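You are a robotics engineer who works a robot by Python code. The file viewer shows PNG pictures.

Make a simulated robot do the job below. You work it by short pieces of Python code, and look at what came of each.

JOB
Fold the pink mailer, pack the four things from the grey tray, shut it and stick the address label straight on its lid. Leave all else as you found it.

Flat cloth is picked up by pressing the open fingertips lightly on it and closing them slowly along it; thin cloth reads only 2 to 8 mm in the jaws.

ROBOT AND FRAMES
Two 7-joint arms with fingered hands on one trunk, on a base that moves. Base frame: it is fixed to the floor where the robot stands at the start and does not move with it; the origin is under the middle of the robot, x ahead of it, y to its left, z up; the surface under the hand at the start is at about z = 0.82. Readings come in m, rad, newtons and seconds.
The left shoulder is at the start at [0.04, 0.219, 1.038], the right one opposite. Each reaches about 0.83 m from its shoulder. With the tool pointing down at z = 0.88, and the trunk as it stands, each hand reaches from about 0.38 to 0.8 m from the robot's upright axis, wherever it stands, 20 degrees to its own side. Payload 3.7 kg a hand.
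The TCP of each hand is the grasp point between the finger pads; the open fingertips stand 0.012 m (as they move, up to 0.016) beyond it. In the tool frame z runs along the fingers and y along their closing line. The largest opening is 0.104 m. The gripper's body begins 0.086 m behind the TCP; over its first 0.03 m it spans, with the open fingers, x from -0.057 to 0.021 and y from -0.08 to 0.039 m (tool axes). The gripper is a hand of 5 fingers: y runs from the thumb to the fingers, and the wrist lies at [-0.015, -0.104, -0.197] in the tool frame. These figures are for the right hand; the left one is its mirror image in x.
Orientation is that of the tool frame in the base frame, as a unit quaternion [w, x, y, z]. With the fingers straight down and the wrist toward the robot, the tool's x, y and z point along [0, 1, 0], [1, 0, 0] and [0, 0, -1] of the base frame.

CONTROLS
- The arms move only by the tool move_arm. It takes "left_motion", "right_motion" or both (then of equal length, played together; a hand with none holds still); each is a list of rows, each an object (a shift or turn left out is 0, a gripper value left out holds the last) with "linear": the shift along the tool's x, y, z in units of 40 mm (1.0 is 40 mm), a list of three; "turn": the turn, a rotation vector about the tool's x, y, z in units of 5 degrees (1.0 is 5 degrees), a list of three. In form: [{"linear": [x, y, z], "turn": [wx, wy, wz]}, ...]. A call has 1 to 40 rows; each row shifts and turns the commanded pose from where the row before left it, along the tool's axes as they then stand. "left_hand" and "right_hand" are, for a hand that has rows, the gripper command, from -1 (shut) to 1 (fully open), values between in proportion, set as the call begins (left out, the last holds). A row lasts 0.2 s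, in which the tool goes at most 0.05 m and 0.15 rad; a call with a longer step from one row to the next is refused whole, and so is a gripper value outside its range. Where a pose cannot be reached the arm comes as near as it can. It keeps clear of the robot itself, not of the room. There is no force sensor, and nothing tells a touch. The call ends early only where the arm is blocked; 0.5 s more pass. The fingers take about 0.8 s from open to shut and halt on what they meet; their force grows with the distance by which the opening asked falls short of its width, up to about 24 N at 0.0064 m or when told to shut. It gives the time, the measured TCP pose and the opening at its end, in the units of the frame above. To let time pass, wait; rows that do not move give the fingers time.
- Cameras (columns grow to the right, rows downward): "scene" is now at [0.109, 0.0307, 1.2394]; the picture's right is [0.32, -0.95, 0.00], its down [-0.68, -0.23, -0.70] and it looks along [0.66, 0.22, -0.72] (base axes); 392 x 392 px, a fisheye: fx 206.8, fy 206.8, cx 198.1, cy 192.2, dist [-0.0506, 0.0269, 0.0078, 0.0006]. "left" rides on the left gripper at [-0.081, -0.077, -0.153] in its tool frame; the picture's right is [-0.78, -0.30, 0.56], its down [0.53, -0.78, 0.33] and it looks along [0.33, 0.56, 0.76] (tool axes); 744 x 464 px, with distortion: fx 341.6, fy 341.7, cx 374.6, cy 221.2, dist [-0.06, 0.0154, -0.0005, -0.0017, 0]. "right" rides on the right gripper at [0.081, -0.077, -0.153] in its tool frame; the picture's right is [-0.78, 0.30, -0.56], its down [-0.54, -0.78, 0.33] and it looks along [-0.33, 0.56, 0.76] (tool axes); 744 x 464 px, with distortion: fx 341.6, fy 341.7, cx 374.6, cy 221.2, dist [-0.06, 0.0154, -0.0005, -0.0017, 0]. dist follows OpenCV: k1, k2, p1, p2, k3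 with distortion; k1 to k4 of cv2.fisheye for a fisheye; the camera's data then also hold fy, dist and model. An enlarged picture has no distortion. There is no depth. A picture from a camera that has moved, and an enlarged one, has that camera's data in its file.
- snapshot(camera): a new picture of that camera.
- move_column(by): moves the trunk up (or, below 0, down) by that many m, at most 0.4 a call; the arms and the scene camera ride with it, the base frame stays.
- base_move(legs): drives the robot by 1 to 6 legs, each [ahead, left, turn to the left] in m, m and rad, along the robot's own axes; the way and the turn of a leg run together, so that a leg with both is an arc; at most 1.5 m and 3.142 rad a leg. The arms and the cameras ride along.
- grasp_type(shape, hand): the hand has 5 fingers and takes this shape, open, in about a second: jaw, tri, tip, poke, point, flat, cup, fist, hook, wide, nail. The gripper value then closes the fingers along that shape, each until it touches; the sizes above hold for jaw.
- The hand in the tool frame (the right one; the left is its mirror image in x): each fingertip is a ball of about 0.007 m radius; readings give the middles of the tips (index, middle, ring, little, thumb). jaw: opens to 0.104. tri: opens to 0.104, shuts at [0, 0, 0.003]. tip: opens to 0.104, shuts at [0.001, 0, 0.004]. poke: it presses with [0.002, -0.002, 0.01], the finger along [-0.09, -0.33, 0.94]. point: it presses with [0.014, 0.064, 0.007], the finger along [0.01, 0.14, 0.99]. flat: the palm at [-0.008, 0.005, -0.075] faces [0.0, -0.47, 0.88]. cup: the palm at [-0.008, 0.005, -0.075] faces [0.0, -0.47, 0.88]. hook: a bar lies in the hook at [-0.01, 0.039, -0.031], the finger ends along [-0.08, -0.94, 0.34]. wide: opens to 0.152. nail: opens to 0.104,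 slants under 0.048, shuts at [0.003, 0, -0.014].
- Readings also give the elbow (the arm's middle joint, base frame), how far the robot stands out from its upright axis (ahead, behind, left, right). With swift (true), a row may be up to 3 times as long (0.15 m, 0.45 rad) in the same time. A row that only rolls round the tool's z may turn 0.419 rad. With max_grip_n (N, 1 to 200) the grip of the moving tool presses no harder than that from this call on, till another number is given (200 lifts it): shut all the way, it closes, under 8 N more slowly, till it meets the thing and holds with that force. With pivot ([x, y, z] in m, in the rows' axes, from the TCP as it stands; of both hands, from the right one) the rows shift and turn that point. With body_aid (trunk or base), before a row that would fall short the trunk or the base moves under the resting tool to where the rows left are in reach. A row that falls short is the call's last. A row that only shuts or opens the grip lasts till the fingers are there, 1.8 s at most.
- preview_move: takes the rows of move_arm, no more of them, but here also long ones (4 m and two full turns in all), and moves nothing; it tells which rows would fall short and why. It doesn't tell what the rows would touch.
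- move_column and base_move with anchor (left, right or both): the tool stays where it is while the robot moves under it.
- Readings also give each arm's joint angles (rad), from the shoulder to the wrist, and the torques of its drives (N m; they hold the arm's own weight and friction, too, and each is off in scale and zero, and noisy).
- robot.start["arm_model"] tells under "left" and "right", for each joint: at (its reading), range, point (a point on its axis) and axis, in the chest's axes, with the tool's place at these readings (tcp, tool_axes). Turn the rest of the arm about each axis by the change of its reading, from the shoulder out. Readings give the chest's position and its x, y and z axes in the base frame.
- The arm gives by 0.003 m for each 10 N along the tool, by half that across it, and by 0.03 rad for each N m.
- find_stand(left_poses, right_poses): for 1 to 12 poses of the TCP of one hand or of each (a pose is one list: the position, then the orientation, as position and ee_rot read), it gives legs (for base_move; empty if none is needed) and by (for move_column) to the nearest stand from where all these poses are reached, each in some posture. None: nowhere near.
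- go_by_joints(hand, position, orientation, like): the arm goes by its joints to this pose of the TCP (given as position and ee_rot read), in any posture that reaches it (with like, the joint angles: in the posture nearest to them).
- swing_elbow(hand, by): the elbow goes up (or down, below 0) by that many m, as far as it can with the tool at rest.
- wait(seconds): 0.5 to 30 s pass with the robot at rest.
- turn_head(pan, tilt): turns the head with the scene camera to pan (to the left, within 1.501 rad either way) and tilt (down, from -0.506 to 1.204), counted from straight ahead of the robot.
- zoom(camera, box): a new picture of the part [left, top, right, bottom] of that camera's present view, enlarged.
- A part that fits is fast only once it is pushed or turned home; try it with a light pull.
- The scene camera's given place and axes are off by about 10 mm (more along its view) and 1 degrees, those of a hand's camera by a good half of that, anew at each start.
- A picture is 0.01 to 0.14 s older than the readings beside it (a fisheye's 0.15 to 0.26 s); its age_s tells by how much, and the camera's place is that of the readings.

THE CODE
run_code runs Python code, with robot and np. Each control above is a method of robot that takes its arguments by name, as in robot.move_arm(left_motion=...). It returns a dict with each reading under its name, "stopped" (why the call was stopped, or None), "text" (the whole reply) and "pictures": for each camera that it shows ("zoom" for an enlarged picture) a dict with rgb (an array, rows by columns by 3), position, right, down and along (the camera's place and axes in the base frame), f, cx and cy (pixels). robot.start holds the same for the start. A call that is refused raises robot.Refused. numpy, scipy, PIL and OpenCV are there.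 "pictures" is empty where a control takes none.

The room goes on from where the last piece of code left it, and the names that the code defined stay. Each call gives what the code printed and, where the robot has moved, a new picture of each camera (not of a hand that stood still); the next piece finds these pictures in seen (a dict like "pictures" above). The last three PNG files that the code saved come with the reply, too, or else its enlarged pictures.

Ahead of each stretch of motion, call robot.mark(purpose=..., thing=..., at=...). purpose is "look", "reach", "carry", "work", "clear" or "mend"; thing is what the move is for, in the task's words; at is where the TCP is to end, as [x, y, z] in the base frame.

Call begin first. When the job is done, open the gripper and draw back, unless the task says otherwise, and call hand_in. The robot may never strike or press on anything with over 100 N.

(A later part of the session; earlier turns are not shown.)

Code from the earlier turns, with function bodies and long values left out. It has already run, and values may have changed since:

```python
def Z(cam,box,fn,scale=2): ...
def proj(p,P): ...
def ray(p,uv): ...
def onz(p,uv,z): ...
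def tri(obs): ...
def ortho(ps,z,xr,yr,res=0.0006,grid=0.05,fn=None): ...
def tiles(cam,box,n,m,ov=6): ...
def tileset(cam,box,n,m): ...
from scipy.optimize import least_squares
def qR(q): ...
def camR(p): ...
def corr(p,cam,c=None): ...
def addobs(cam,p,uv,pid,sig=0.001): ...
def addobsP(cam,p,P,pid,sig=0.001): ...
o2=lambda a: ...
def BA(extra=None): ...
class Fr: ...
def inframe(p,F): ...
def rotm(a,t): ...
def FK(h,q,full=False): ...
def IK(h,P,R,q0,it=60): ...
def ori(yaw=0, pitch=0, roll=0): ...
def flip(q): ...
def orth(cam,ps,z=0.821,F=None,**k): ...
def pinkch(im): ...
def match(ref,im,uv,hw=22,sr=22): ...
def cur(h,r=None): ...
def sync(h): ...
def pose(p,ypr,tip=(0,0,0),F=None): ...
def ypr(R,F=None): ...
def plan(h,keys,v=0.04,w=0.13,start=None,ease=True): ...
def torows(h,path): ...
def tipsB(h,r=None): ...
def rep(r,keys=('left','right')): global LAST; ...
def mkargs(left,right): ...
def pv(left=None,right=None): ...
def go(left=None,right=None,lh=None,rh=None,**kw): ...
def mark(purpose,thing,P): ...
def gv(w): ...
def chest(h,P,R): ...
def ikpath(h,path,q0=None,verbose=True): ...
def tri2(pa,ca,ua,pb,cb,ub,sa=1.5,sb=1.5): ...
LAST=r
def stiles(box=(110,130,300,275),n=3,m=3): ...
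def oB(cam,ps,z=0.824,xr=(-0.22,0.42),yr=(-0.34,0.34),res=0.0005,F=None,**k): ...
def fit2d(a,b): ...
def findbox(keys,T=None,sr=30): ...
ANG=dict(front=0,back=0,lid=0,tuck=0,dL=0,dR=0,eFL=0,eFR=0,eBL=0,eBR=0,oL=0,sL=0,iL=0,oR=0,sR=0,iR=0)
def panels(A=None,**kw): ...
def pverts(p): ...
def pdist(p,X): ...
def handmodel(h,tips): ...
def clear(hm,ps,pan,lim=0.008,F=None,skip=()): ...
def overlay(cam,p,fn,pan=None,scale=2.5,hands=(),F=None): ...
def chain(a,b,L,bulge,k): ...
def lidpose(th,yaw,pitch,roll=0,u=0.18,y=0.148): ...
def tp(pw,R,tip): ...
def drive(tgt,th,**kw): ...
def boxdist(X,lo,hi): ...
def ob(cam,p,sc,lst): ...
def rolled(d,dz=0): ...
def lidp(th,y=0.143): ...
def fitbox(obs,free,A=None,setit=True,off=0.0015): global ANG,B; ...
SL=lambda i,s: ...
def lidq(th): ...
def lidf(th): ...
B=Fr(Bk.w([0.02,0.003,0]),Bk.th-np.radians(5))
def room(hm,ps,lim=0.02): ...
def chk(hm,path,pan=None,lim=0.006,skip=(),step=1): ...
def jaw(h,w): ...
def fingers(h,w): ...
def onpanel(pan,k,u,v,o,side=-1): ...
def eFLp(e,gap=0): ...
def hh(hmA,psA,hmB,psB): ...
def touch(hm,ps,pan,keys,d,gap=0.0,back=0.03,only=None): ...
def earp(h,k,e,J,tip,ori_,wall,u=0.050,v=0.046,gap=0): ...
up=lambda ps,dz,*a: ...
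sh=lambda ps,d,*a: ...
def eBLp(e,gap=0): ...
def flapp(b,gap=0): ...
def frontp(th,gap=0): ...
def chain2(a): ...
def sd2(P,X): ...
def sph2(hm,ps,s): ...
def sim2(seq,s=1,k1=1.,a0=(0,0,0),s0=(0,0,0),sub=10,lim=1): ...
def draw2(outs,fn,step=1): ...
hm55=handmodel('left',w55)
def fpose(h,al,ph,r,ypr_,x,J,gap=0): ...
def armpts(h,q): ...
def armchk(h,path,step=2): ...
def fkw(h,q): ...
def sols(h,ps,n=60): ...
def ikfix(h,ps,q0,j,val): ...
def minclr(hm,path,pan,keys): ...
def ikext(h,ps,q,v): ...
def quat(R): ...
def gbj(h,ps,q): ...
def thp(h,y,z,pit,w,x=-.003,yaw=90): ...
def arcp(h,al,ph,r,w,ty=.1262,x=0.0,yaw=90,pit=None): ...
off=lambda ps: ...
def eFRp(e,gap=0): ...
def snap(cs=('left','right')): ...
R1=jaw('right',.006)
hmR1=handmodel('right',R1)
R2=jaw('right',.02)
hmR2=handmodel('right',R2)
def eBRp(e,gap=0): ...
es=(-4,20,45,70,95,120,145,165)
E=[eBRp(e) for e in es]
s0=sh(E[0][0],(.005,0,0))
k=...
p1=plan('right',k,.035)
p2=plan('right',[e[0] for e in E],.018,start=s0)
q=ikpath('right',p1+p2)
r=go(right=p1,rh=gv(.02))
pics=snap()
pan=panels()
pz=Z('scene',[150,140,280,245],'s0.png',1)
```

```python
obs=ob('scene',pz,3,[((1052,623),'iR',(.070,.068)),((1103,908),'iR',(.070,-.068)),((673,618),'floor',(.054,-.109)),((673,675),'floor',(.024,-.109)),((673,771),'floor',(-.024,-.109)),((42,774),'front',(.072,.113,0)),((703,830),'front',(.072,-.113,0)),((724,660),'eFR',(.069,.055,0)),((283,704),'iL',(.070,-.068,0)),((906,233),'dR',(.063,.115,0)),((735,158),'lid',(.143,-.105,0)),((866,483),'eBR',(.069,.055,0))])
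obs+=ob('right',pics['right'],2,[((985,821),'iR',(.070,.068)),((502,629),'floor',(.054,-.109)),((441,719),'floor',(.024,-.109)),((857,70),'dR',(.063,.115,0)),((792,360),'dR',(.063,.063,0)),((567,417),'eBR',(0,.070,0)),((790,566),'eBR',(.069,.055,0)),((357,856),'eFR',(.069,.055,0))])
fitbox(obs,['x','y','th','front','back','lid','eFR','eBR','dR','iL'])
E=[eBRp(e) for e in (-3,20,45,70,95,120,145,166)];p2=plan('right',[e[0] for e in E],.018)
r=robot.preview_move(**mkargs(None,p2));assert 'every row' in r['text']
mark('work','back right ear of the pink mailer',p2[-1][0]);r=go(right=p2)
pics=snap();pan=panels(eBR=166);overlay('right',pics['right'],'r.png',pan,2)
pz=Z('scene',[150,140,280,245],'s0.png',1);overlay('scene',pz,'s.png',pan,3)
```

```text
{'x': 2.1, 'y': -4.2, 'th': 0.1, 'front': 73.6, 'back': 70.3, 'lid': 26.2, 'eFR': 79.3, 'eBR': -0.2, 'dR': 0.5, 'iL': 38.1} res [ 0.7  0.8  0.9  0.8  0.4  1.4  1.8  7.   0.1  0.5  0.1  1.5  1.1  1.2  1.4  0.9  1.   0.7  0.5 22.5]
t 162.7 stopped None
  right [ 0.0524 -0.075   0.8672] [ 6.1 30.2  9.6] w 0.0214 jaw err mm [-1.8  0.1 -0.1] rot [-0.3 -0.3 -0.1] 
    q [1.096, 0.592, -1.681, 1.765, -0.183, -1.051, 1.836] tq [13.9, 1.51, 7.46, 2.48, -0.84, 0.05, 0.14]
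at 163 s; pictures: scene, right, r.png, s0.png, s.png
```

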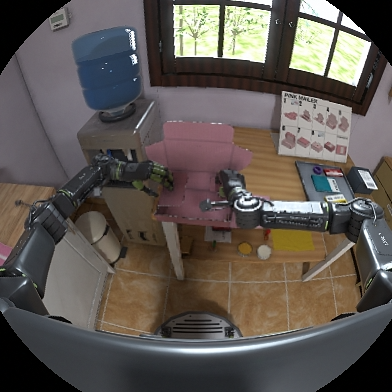

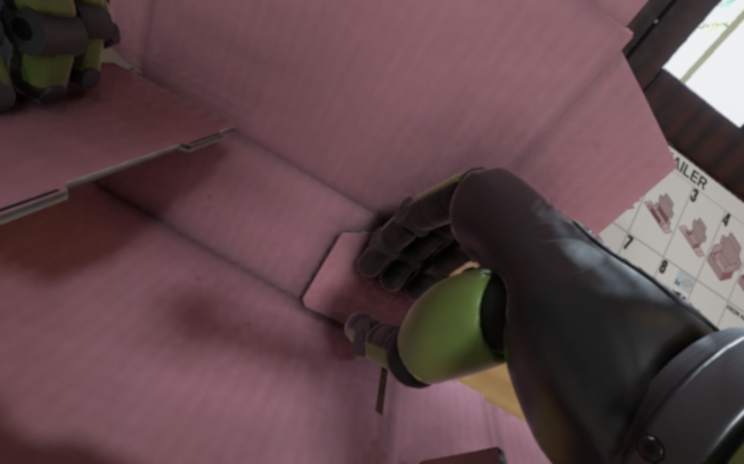

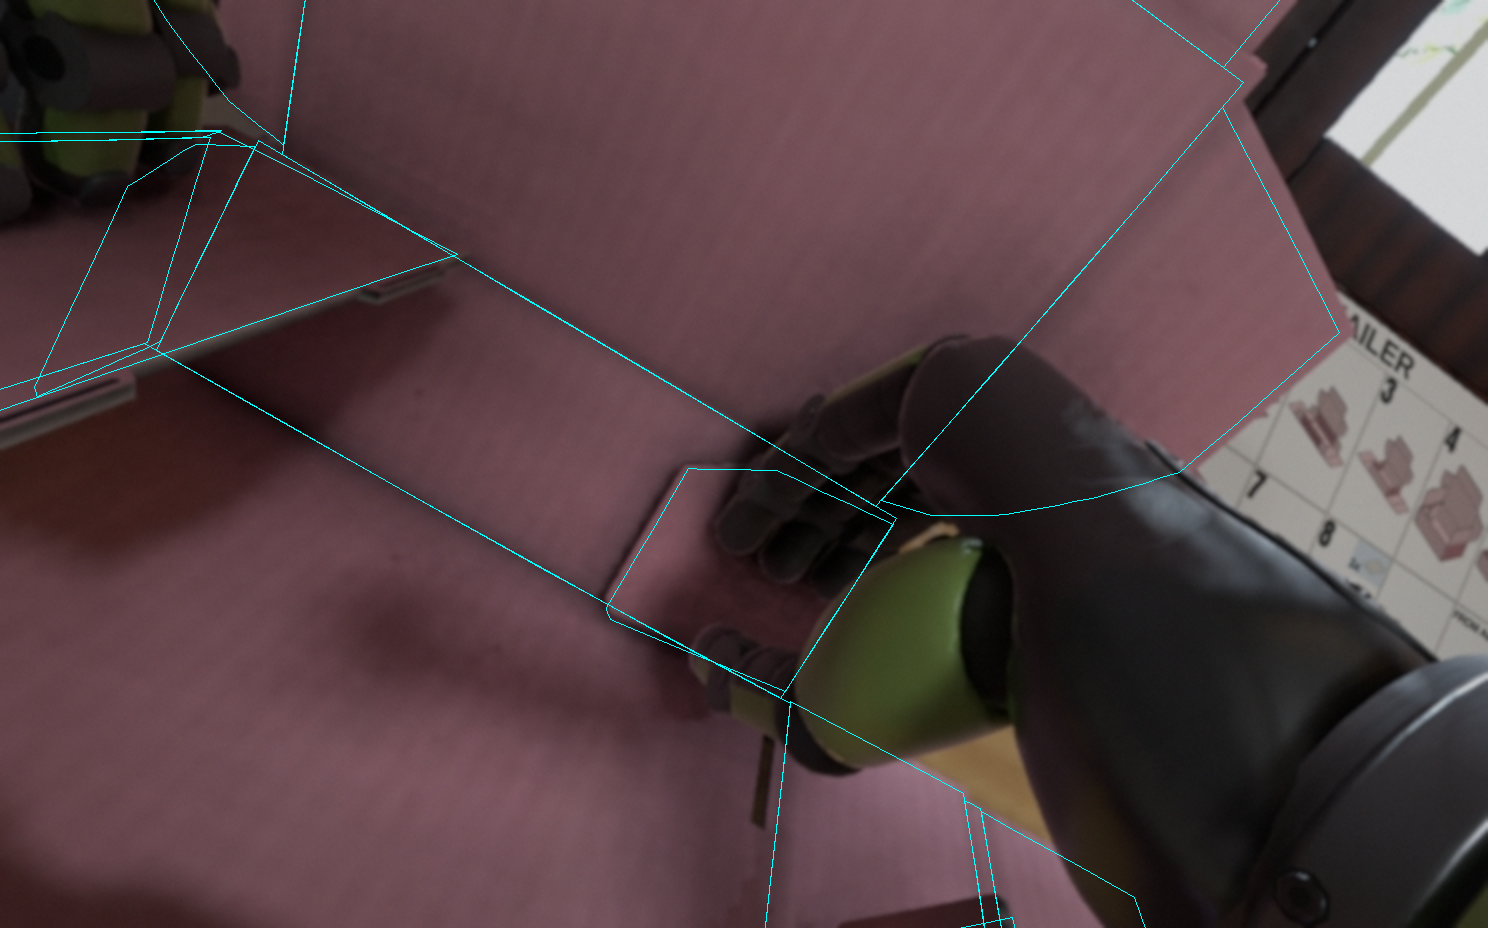

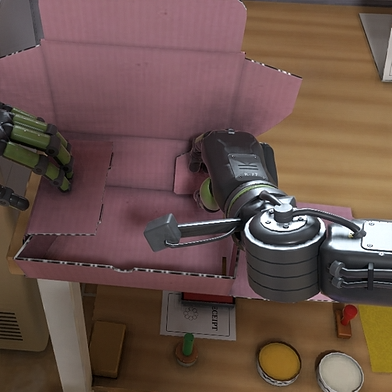

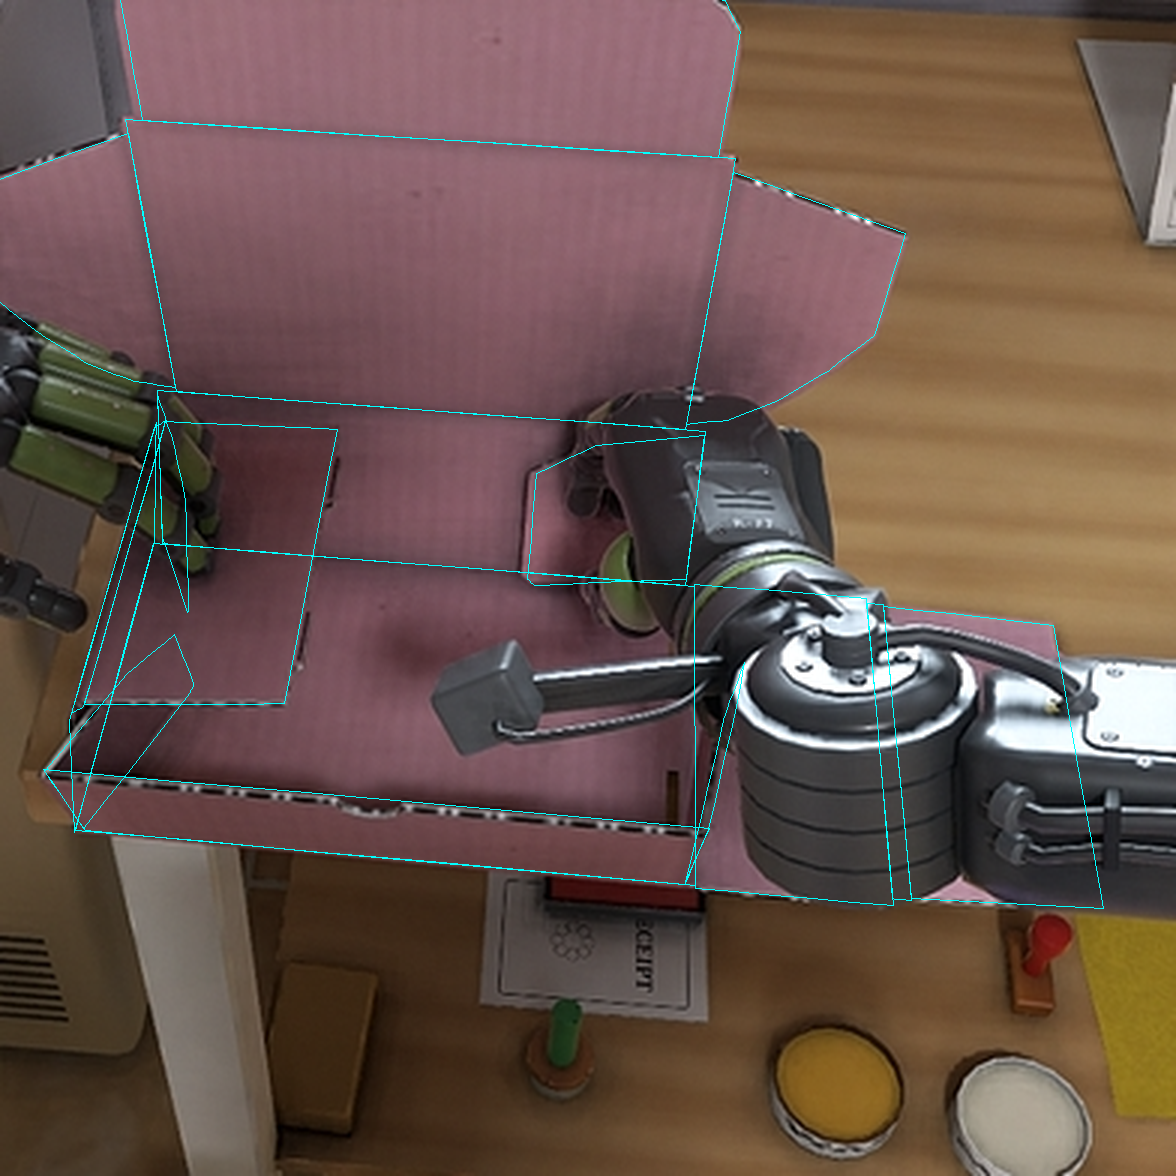

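```python
ANG.update(eBR=82,eFR=82)
def eartop(k,w,e,u,pre=0):
    pan=panels(**{k:e,('front' if k[1]=='F' else 'back'):w});p=pan[k];v=.070-.003*u/.045
    return p[0]+u*p[1]+(v+.007-pre)*p[2]
def Dpose(wf,wb,ef,eb,u=.041,dz=0,roll=0):
    T=eartop('eFR',wf,ef,u);I=eartop('eBR',wb,eb,u);L=np.linalg.norm(I-T)
    from scipy.optimize import brentq
    w=brentq(lambda w:np.linalg.norm(jaw('right',w)[0]-jaw('right',w)[4])-L,0,.12);J=jaw('right',w)
    s=least_squares(lambda a:ori(a[0],a[1],roll)@(J[0]-J[4])-(I-T),[0,0]).x
    return up(pose(T,(s[0],s[1],roll),J[4]),dz),w
ps,w=Dpose(73.6,70.3,82,82,roll=4);print(B.l(ps[0]),ypr(ps[1]),w);hmD=handmodel('right',jaw('right',w));print(clear(hmD,ps,panels(),.015))
hov=up(ps,.012)
k=[up(eBRp(140)[0],.008),pose((.018,-.095,.918),(3,12,8))]
p1=plan('right',k,.025);chk(hmR2,p1,panels(eBR=130),.004,skip=('eBR',))
mark('reach','top edges of the right ears of the pink mailer',ps[0]);r=go(right=p1)
p2=plan('right',[up(hov,.004),hov],.015);r=go(right=p2,rh=gv(w))
pics=snap();pan=panels();overlay('right',pics['right'],'r.png',pan,2)
pz=Z('scene',[190,150,270,230],'s0.png',1);overlay('scene',pz,'s.png',pan,3)
```

```text
[ 0.0027 -0.1219  0.9081] [-2.9709  0.7253  4.    ] 0.10167476267513485
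index/eBR:-2 thumb/eFR:-1 middle/eBR:9 indexM/eBR:13
t 164.1 stopped None
  right [ 0.0176 -0.0957  0.9198] [ 3.1 12.2  8.1] w 0.0196 jaw err mm [-0.4 -0.7  1.8] rot [ 0.1 -0.2  0.1] 
    q [1.337, 0.656, -1.655, 1.944, 0.44, -1.211, 1.628] tq [14.7, -0.17, 7.63, 2.31, -0.57, 0.27, 0.09]
t 165.2 stopped None
  right [ 0.0008 -0.1207  0.922 ] [-2.7  0.9  4. ] w 0.0952 jaw err mm [-1.9  1.2  1.9] rot [-0.  -0.1  0.3] 
    q [1.415, 0.651, -1.637, 1.909, 0.738, -1.339, 1.562] tq [14.25, -0.07, 7.33, 1.21, -0.5, 0.22, 0.09]
at 166 s; pictures: scene, right, r.png, s0.png, s.png
```

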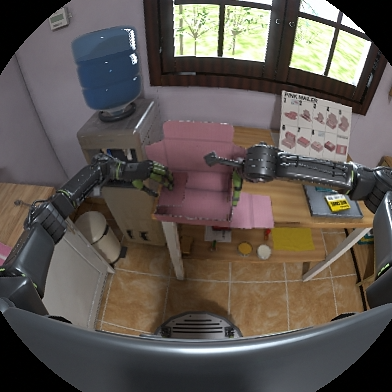

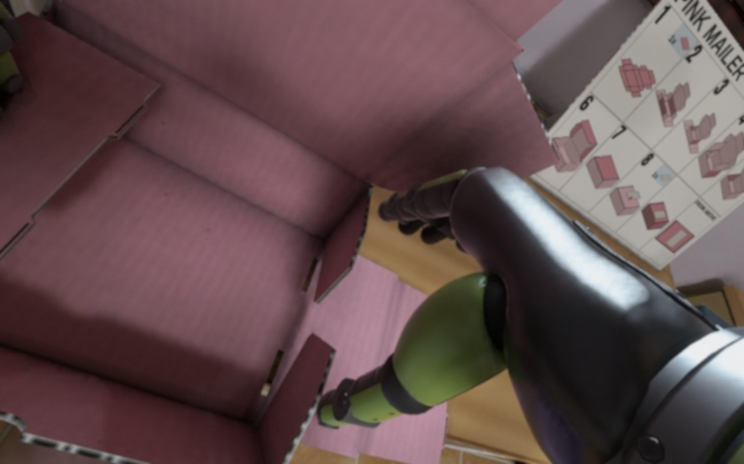

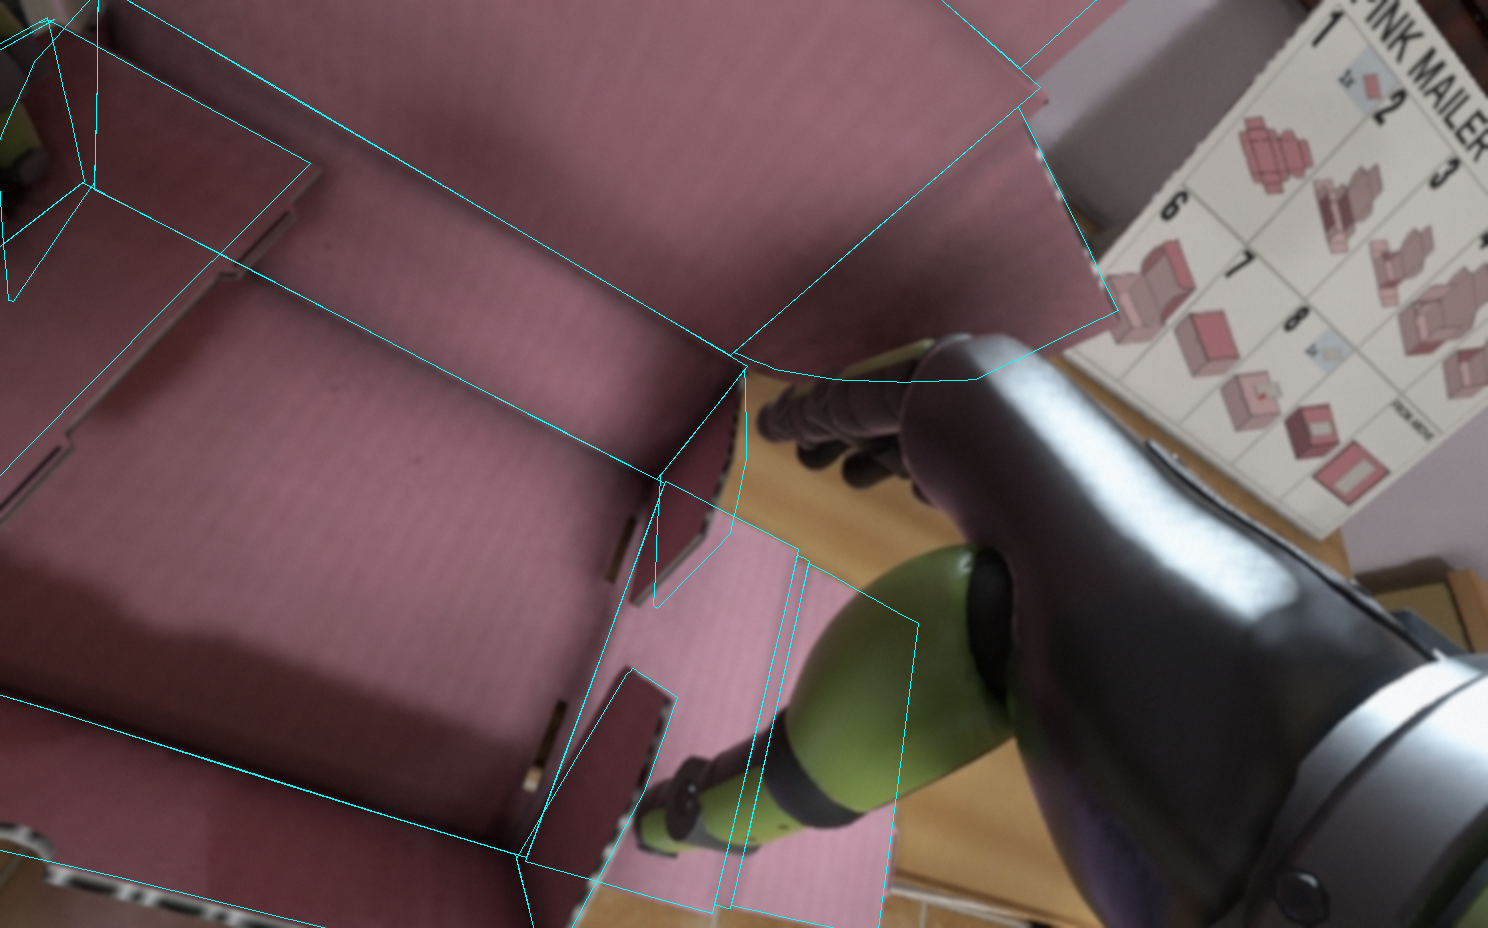

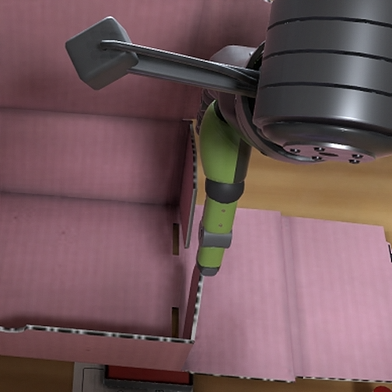

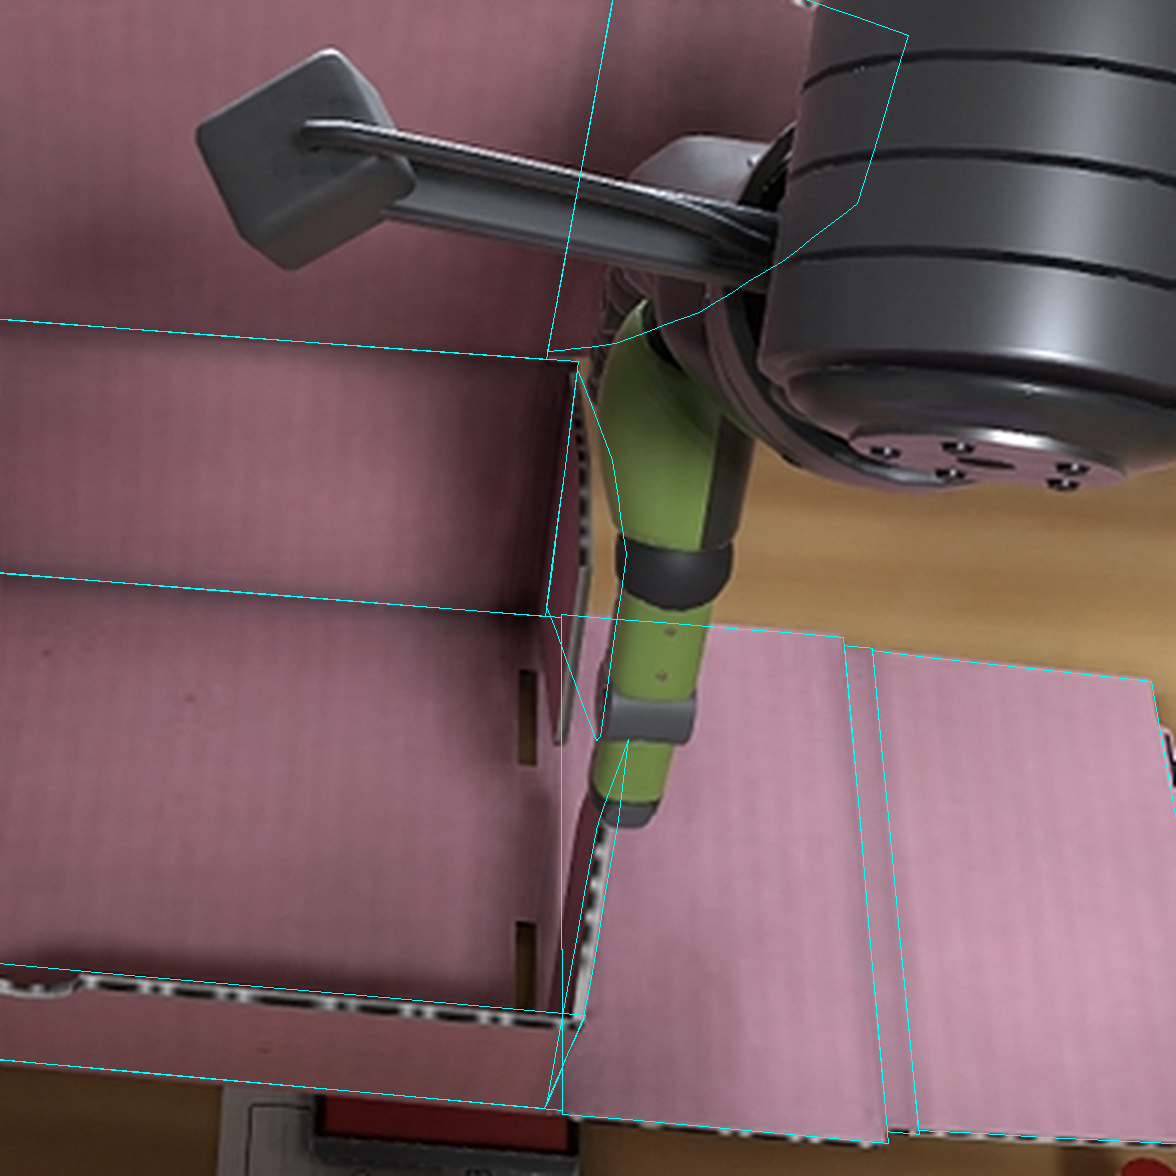

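```python
obs=ob('scene',pz,3,[((1152,681),'iR',(.070,.068)),((528,671),'floor',(.054,-.109)),((528,766),'floor',(.024,-.109)),((525,923),'floor',(-.024,-.109)),((581,1022),'front',(.072,-.113,0)),((559,744),'eBR',(.069,.006,0)),((585,566),'eBR',(.069,.055,0)),((577,366),'eBR',(0,.070,0))])
obs+=ob('right',pics['right'],2,[((633,517),'floor',(.054,-.109)),((611,583),'floor',(.024,-.109)),((563,702),'floor',(-.024,-.109)),((742,372),'eBR',(0,.070,0)),((701,538),'eBR',(.069,.055,0)),((634,603),'eBR',(.069,.006,0)),((668,697),'eFR',(.069,.055,0)),((628,670),'eFR',(.069,.006,0)),((1118,311),'dR',(.063,.115,0)),((324,170),'iL',(.070,.068,0))])
fitbox(obs,['x','y','th','front','back','lid','eFR','eBR','iL'])
r=robot.snapshot(camera='right');print({k:r[k] for k in r if k in('right_fingertips','right_grip_width')})
ps,w=Dpose(ANG['front'],ANG['back'],ANG['eFR'],ANG['eBR'],u=.040,roll=3);print(B.l(ps[0]),ypr(ps[1]),w,jaw('right',w))
print(eartop('eFR',ANG['front'],ANG['eFR'],.04),eartop('eBR',ANG['back'],ANG['eBR'],.04));print(tipsB('right',r))
```

```text
{'x': -0.1, 'y': 0.4, 'th': -0.3, 'front': 72.9, 'back': 71.9, 'lid': 23.7, 'eFR': 83.7, 'eBR': 89.2, 'iL': 39.9} res [0.4 0.5 0.4 0.4 0.1 0.6 0.4 2.1 1.  1.5 0.7 1.2 1.8 1.1 0.6 0.8 0.8 3.2]
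{}
[ 0.0011 -0.1186  0.9079] [-1.0684  0.5134  3.    ] 0.10181681779884465 [[ 0.006   0.0579  0.0031]
 [-0.011   0.0579  0.0041]
 [-0.028   0.0589  0.0001]
 [-0.043   0.056  -0.0183]
 [ 0.     -0.0589  0.0021]]
[-0.0578 -0.1174  0.9052] [ 0.0591 -0.1135  0.9056]
Traceback (most recent call last):
  File "code117", line 6, in <module>
    print(eartop('eFR',ANG['front'],ANG['eFR'],.04),eartop('eBR',ANG['back'],ANG['eBR'],.04));print(tipsB('right',r))
                                                                                                    ~~~~~^^^^^^^^^^^
  File "code19", line 36, in tipsB
    r=r or LAST;P,R=cur(h,r);return B.l(P+np.array(r[h+'_fingertips'])@R.T)
                    ~~~^^^^^
  File "code19", line 7, in cur
    r=r or LAST;return np.array(r[h+'_position'],float),qR(r[h+'_ee_rot'])
                                ~^^^^^^^^^^^^^^^
KeyError: 'right_position'
at 168 s; pictures: none, as the robot has not moved
```

```python
wD=w;D0=sh(ps,(.0015,-.0008,-.0015))
r=go(right=plan('right',[up(D0,.004),up(D0,-.005)],.006),rh=gv(w));print(tipsB('right'))
pics=snap();pan=panels();overlay('right',pics['right'],'r.png',pan,2)
pz=Z('scene',[205,165,265,225],'s.png',2)
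```

```text
t 171.5 stopped None
  right [ 0.0021 -0.1195  0.9058] [-1.2  0.6  3. ] w 0.0972 jaw err mm [-0.5 -0.1  4.4] rot [ 0.  -0.1 -0.1] 
    q [1.389, 0.634, -1.651, 1.881, 0.716, -1.316, 1.543] tq [11.84, -0.49, 5.36, 1.25, -0.11, 0.28, 0.02]
[[ 0.0588 -0.114   0.9029]
 [ 0.0601 -0.1322  0.902 ]
 [ 0.0591 -0.1486  0.9049]
 [ 0.0557 -0.1649  0.9222]
 [-0.0582 -0.1195  0.9044]]
at 171 s; pictures: scene, right, r.png, s.png
```

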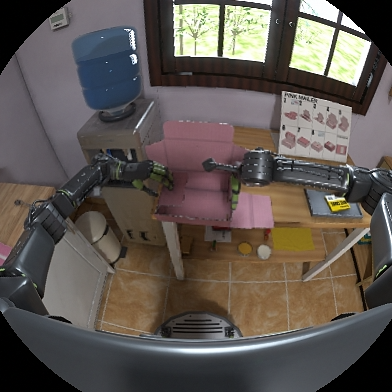

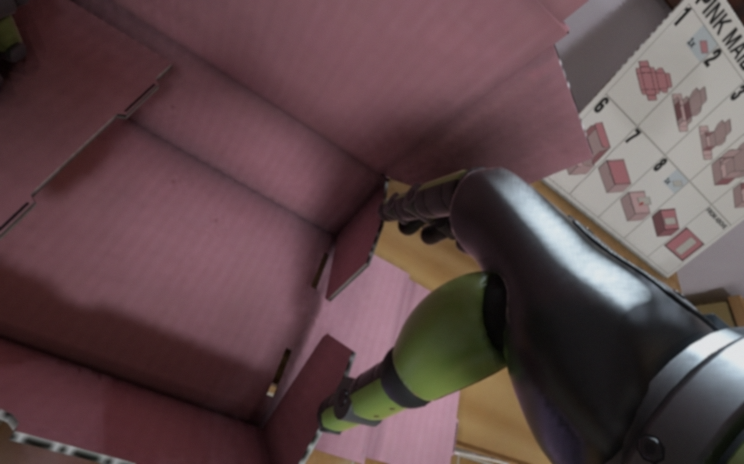

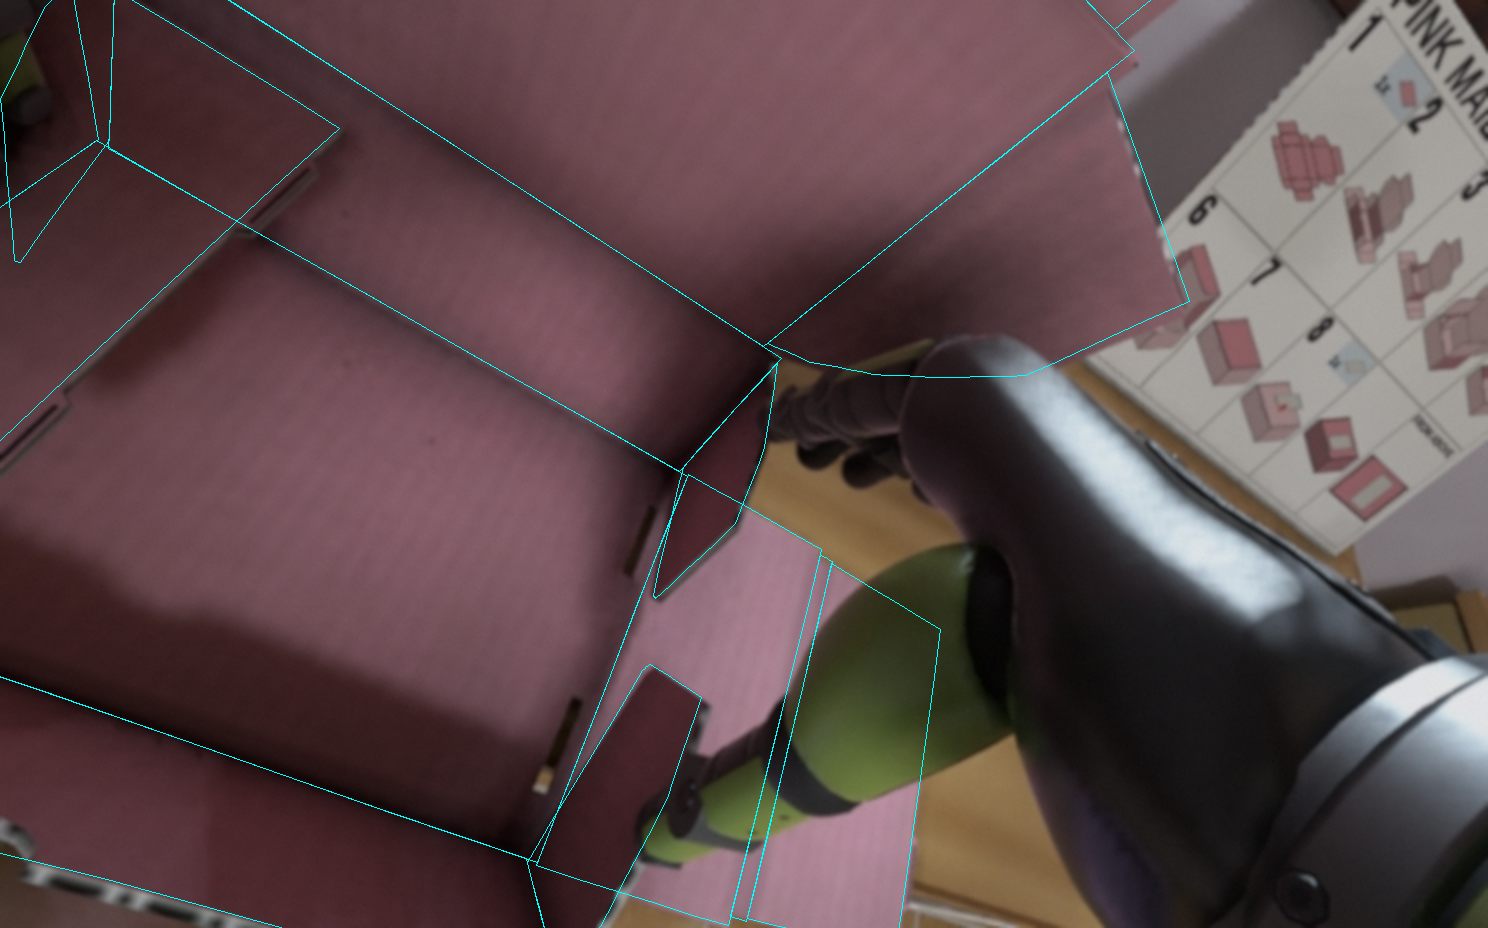

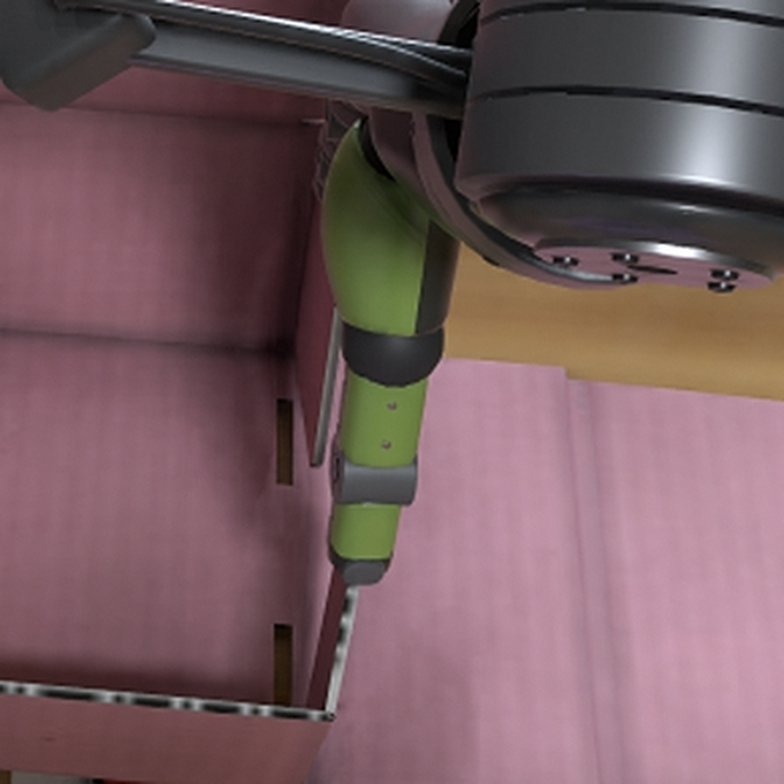

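```python
L0=off(arcp('left',90,68,.041,.055,x=-.004,yaw=89,pit=45))
pl=plan('left',[L0],.009,ease=False);pr=plan('right',[up(D0,-.008)],.003/len(pl)*1.01,ease=False);pr=[pr[-1]]*len(pl) if len(pr)!=len(pl) else pr
mark('work','front and back walls of the pink mailer',D0[0])
r=go(left=pl,right=pr)
D1,w1=Dpose(81,80,84,89,u=.040,roll=3);print(B.l(D1[0]),w1);D1=sh(D1,(.0015,-.0008,-.0015))
r=go(right=plan('right',[up(D1,-.008)],.003),rh=gv(w1));print(tipsB('right'))
pics=snap();pan=panels(front=81,back=80,oL=92,sL=33,iL=30,eFL=100,eBL=100,lid=16);overlay('right',pics['right'],'r.png',pan,2);overlay('left',pics['left'],'l.png',pan,2)
pz=Z('scene',[145,135,265,235],'s0.png',1);overlay('scene',pz,'s.png',pan,3)
```

```text
ph 68 finger [0.0778 0.9234] pitch 45 thumb [-0.0074  0.1281  0.8748]
t 172.5 stopped None
  left [-0.0068  0.1057  0.9009] [-89.7  45.    0.7] w 0.0495 jaw err mm [-0.8  0.7  0.1] rot [ 0.  -0.5 -0.2] 
    q [0.979, 0.513, -1.042, 0.77, -0.62, 1.457, 1.347] tq [13.96, 3.86, 3.47, 3.08, 0.63, 0.11, -0.09]
  right [ 0.0037 -0.1185  0.9045] [-1.1  0.9  3.2] w 0.0932 jaw err mm [1.2 0.9 6.1] rot [ 0.2 -0.4 -0.1] 
    q [1.386, 0.635, -1.651, 1.888, 0.702, -1.316, 1.55] tq [9.14, 0.65, 3.97, 1.78, 0.58, 0.07, -0.08]
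[ 0.001  -0.1186  0.9057] 0.0787275286262378
t 173.2 stopped None
  right [ 0.003  -0.1171  0.9031] [-1.6  1.7  3.4] w 0.0579 jaw err mm [0.6 2.3 6.9] rot [ 0.4 -1.   0. ] 
    q [1.375, 0.634, -1.653, 1.892, 0.675, -1.319, 1.573] tq [8.45, 0.94, 3.18, 0.79, 0.83, 0.05, 0.09]
[[ 0.047  -0.113   0.8978]
 [ 0.0479 -0.1291  0.8997]
 [ 0.0528 -0.145   0.9033]
 [ 0.053  -0.1612  0.918 ]
 [-0.0128 -0.1163  0.9006]]
at 174 s; pictures: scene, right, left, l.png, s0.png, s.png
```

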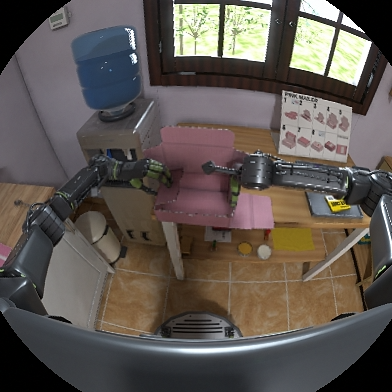

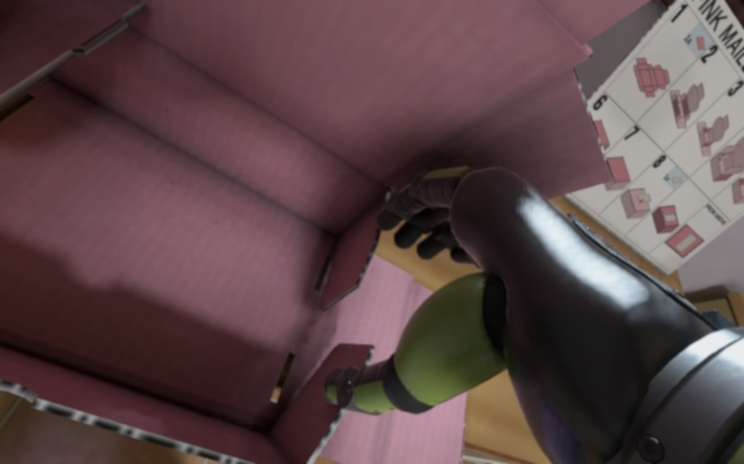

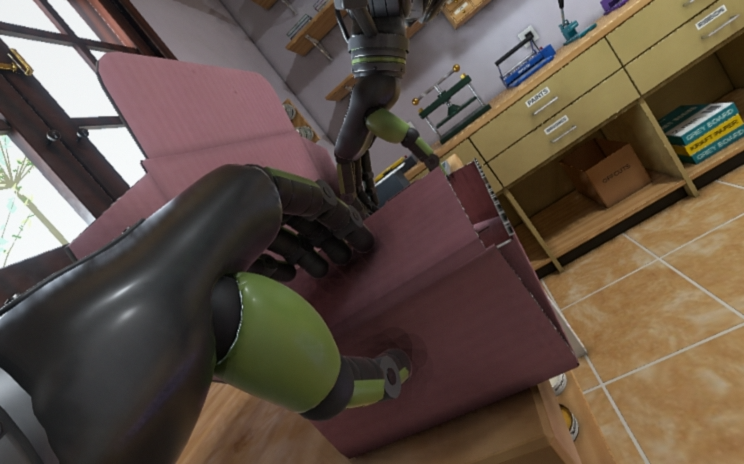

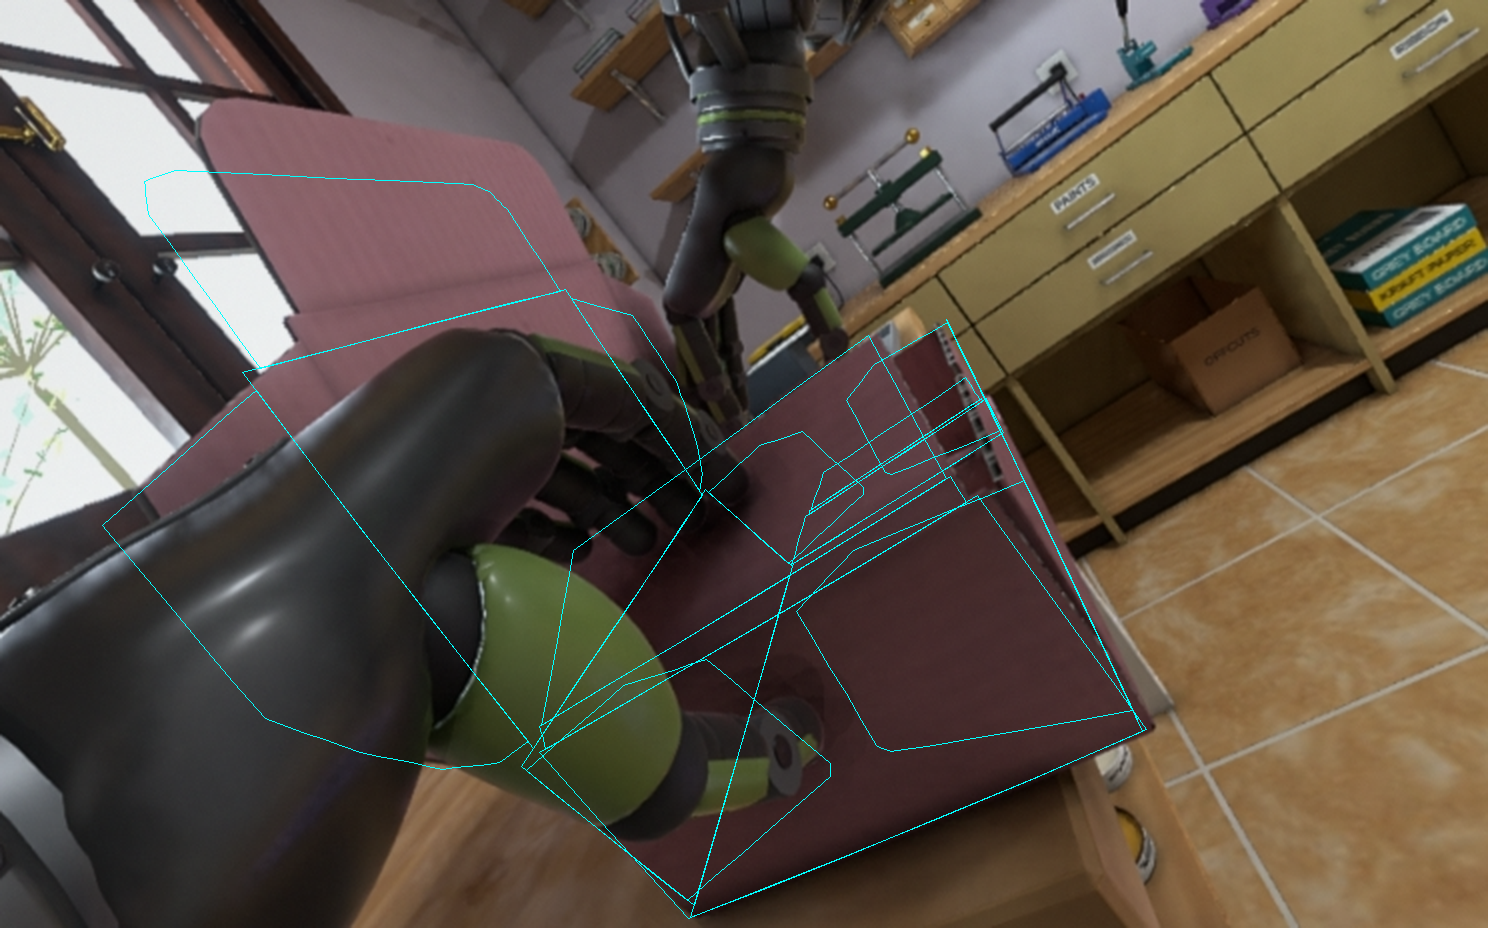

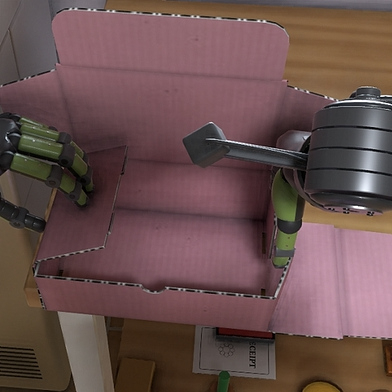

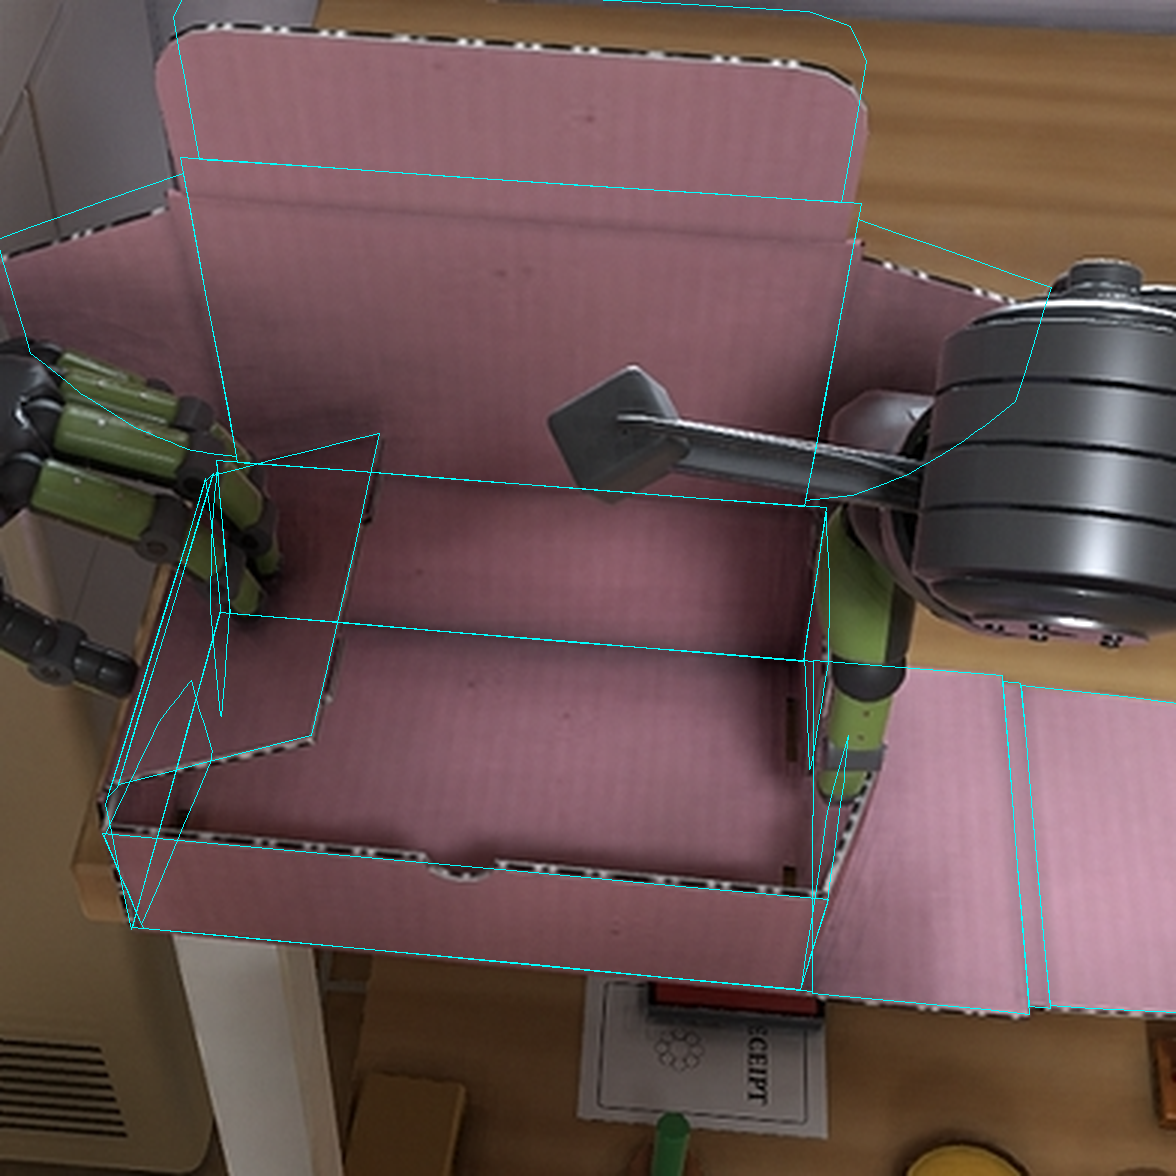

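```python
Z('right',[250,150,500,460],'a.png',2);Z('scene',[210,170,260,225],'b.png',2);pz=Z('scene',[145,165,195,225],'c.png',2)
print(LAST['right_fingertips'],LAST['left_fingertips'],tipsB('left'))
```

```text
[[0.0049, 0.0437, 0.0069], [-0.011, 0.0451, 0.0041], [-0.0265, 0.0505, -0.0003], [-0.0418, 0.0516, -0.0159], [0.0003, -0.0159, 0.002]] [[-0.005, 0.035, 0.0043], [0.0117, 0.0362, 0.0033], [0.0281, 0.0347, 0.0006], [0.042, 0.0373, -0.0121], [-0.0002, -0.0356, 0.0029]] [[-0.013   0.0793  0.9235]
 [ 0.0037  0.0794  0.9252]
 [ 0.0201  0.0826  0.9262]
 [ 0.0338  0.0899  0.9371]
 [-0.0085  0.1303  0.8747]]
at 174 s; pictures: a.png, b.png, c.png
```

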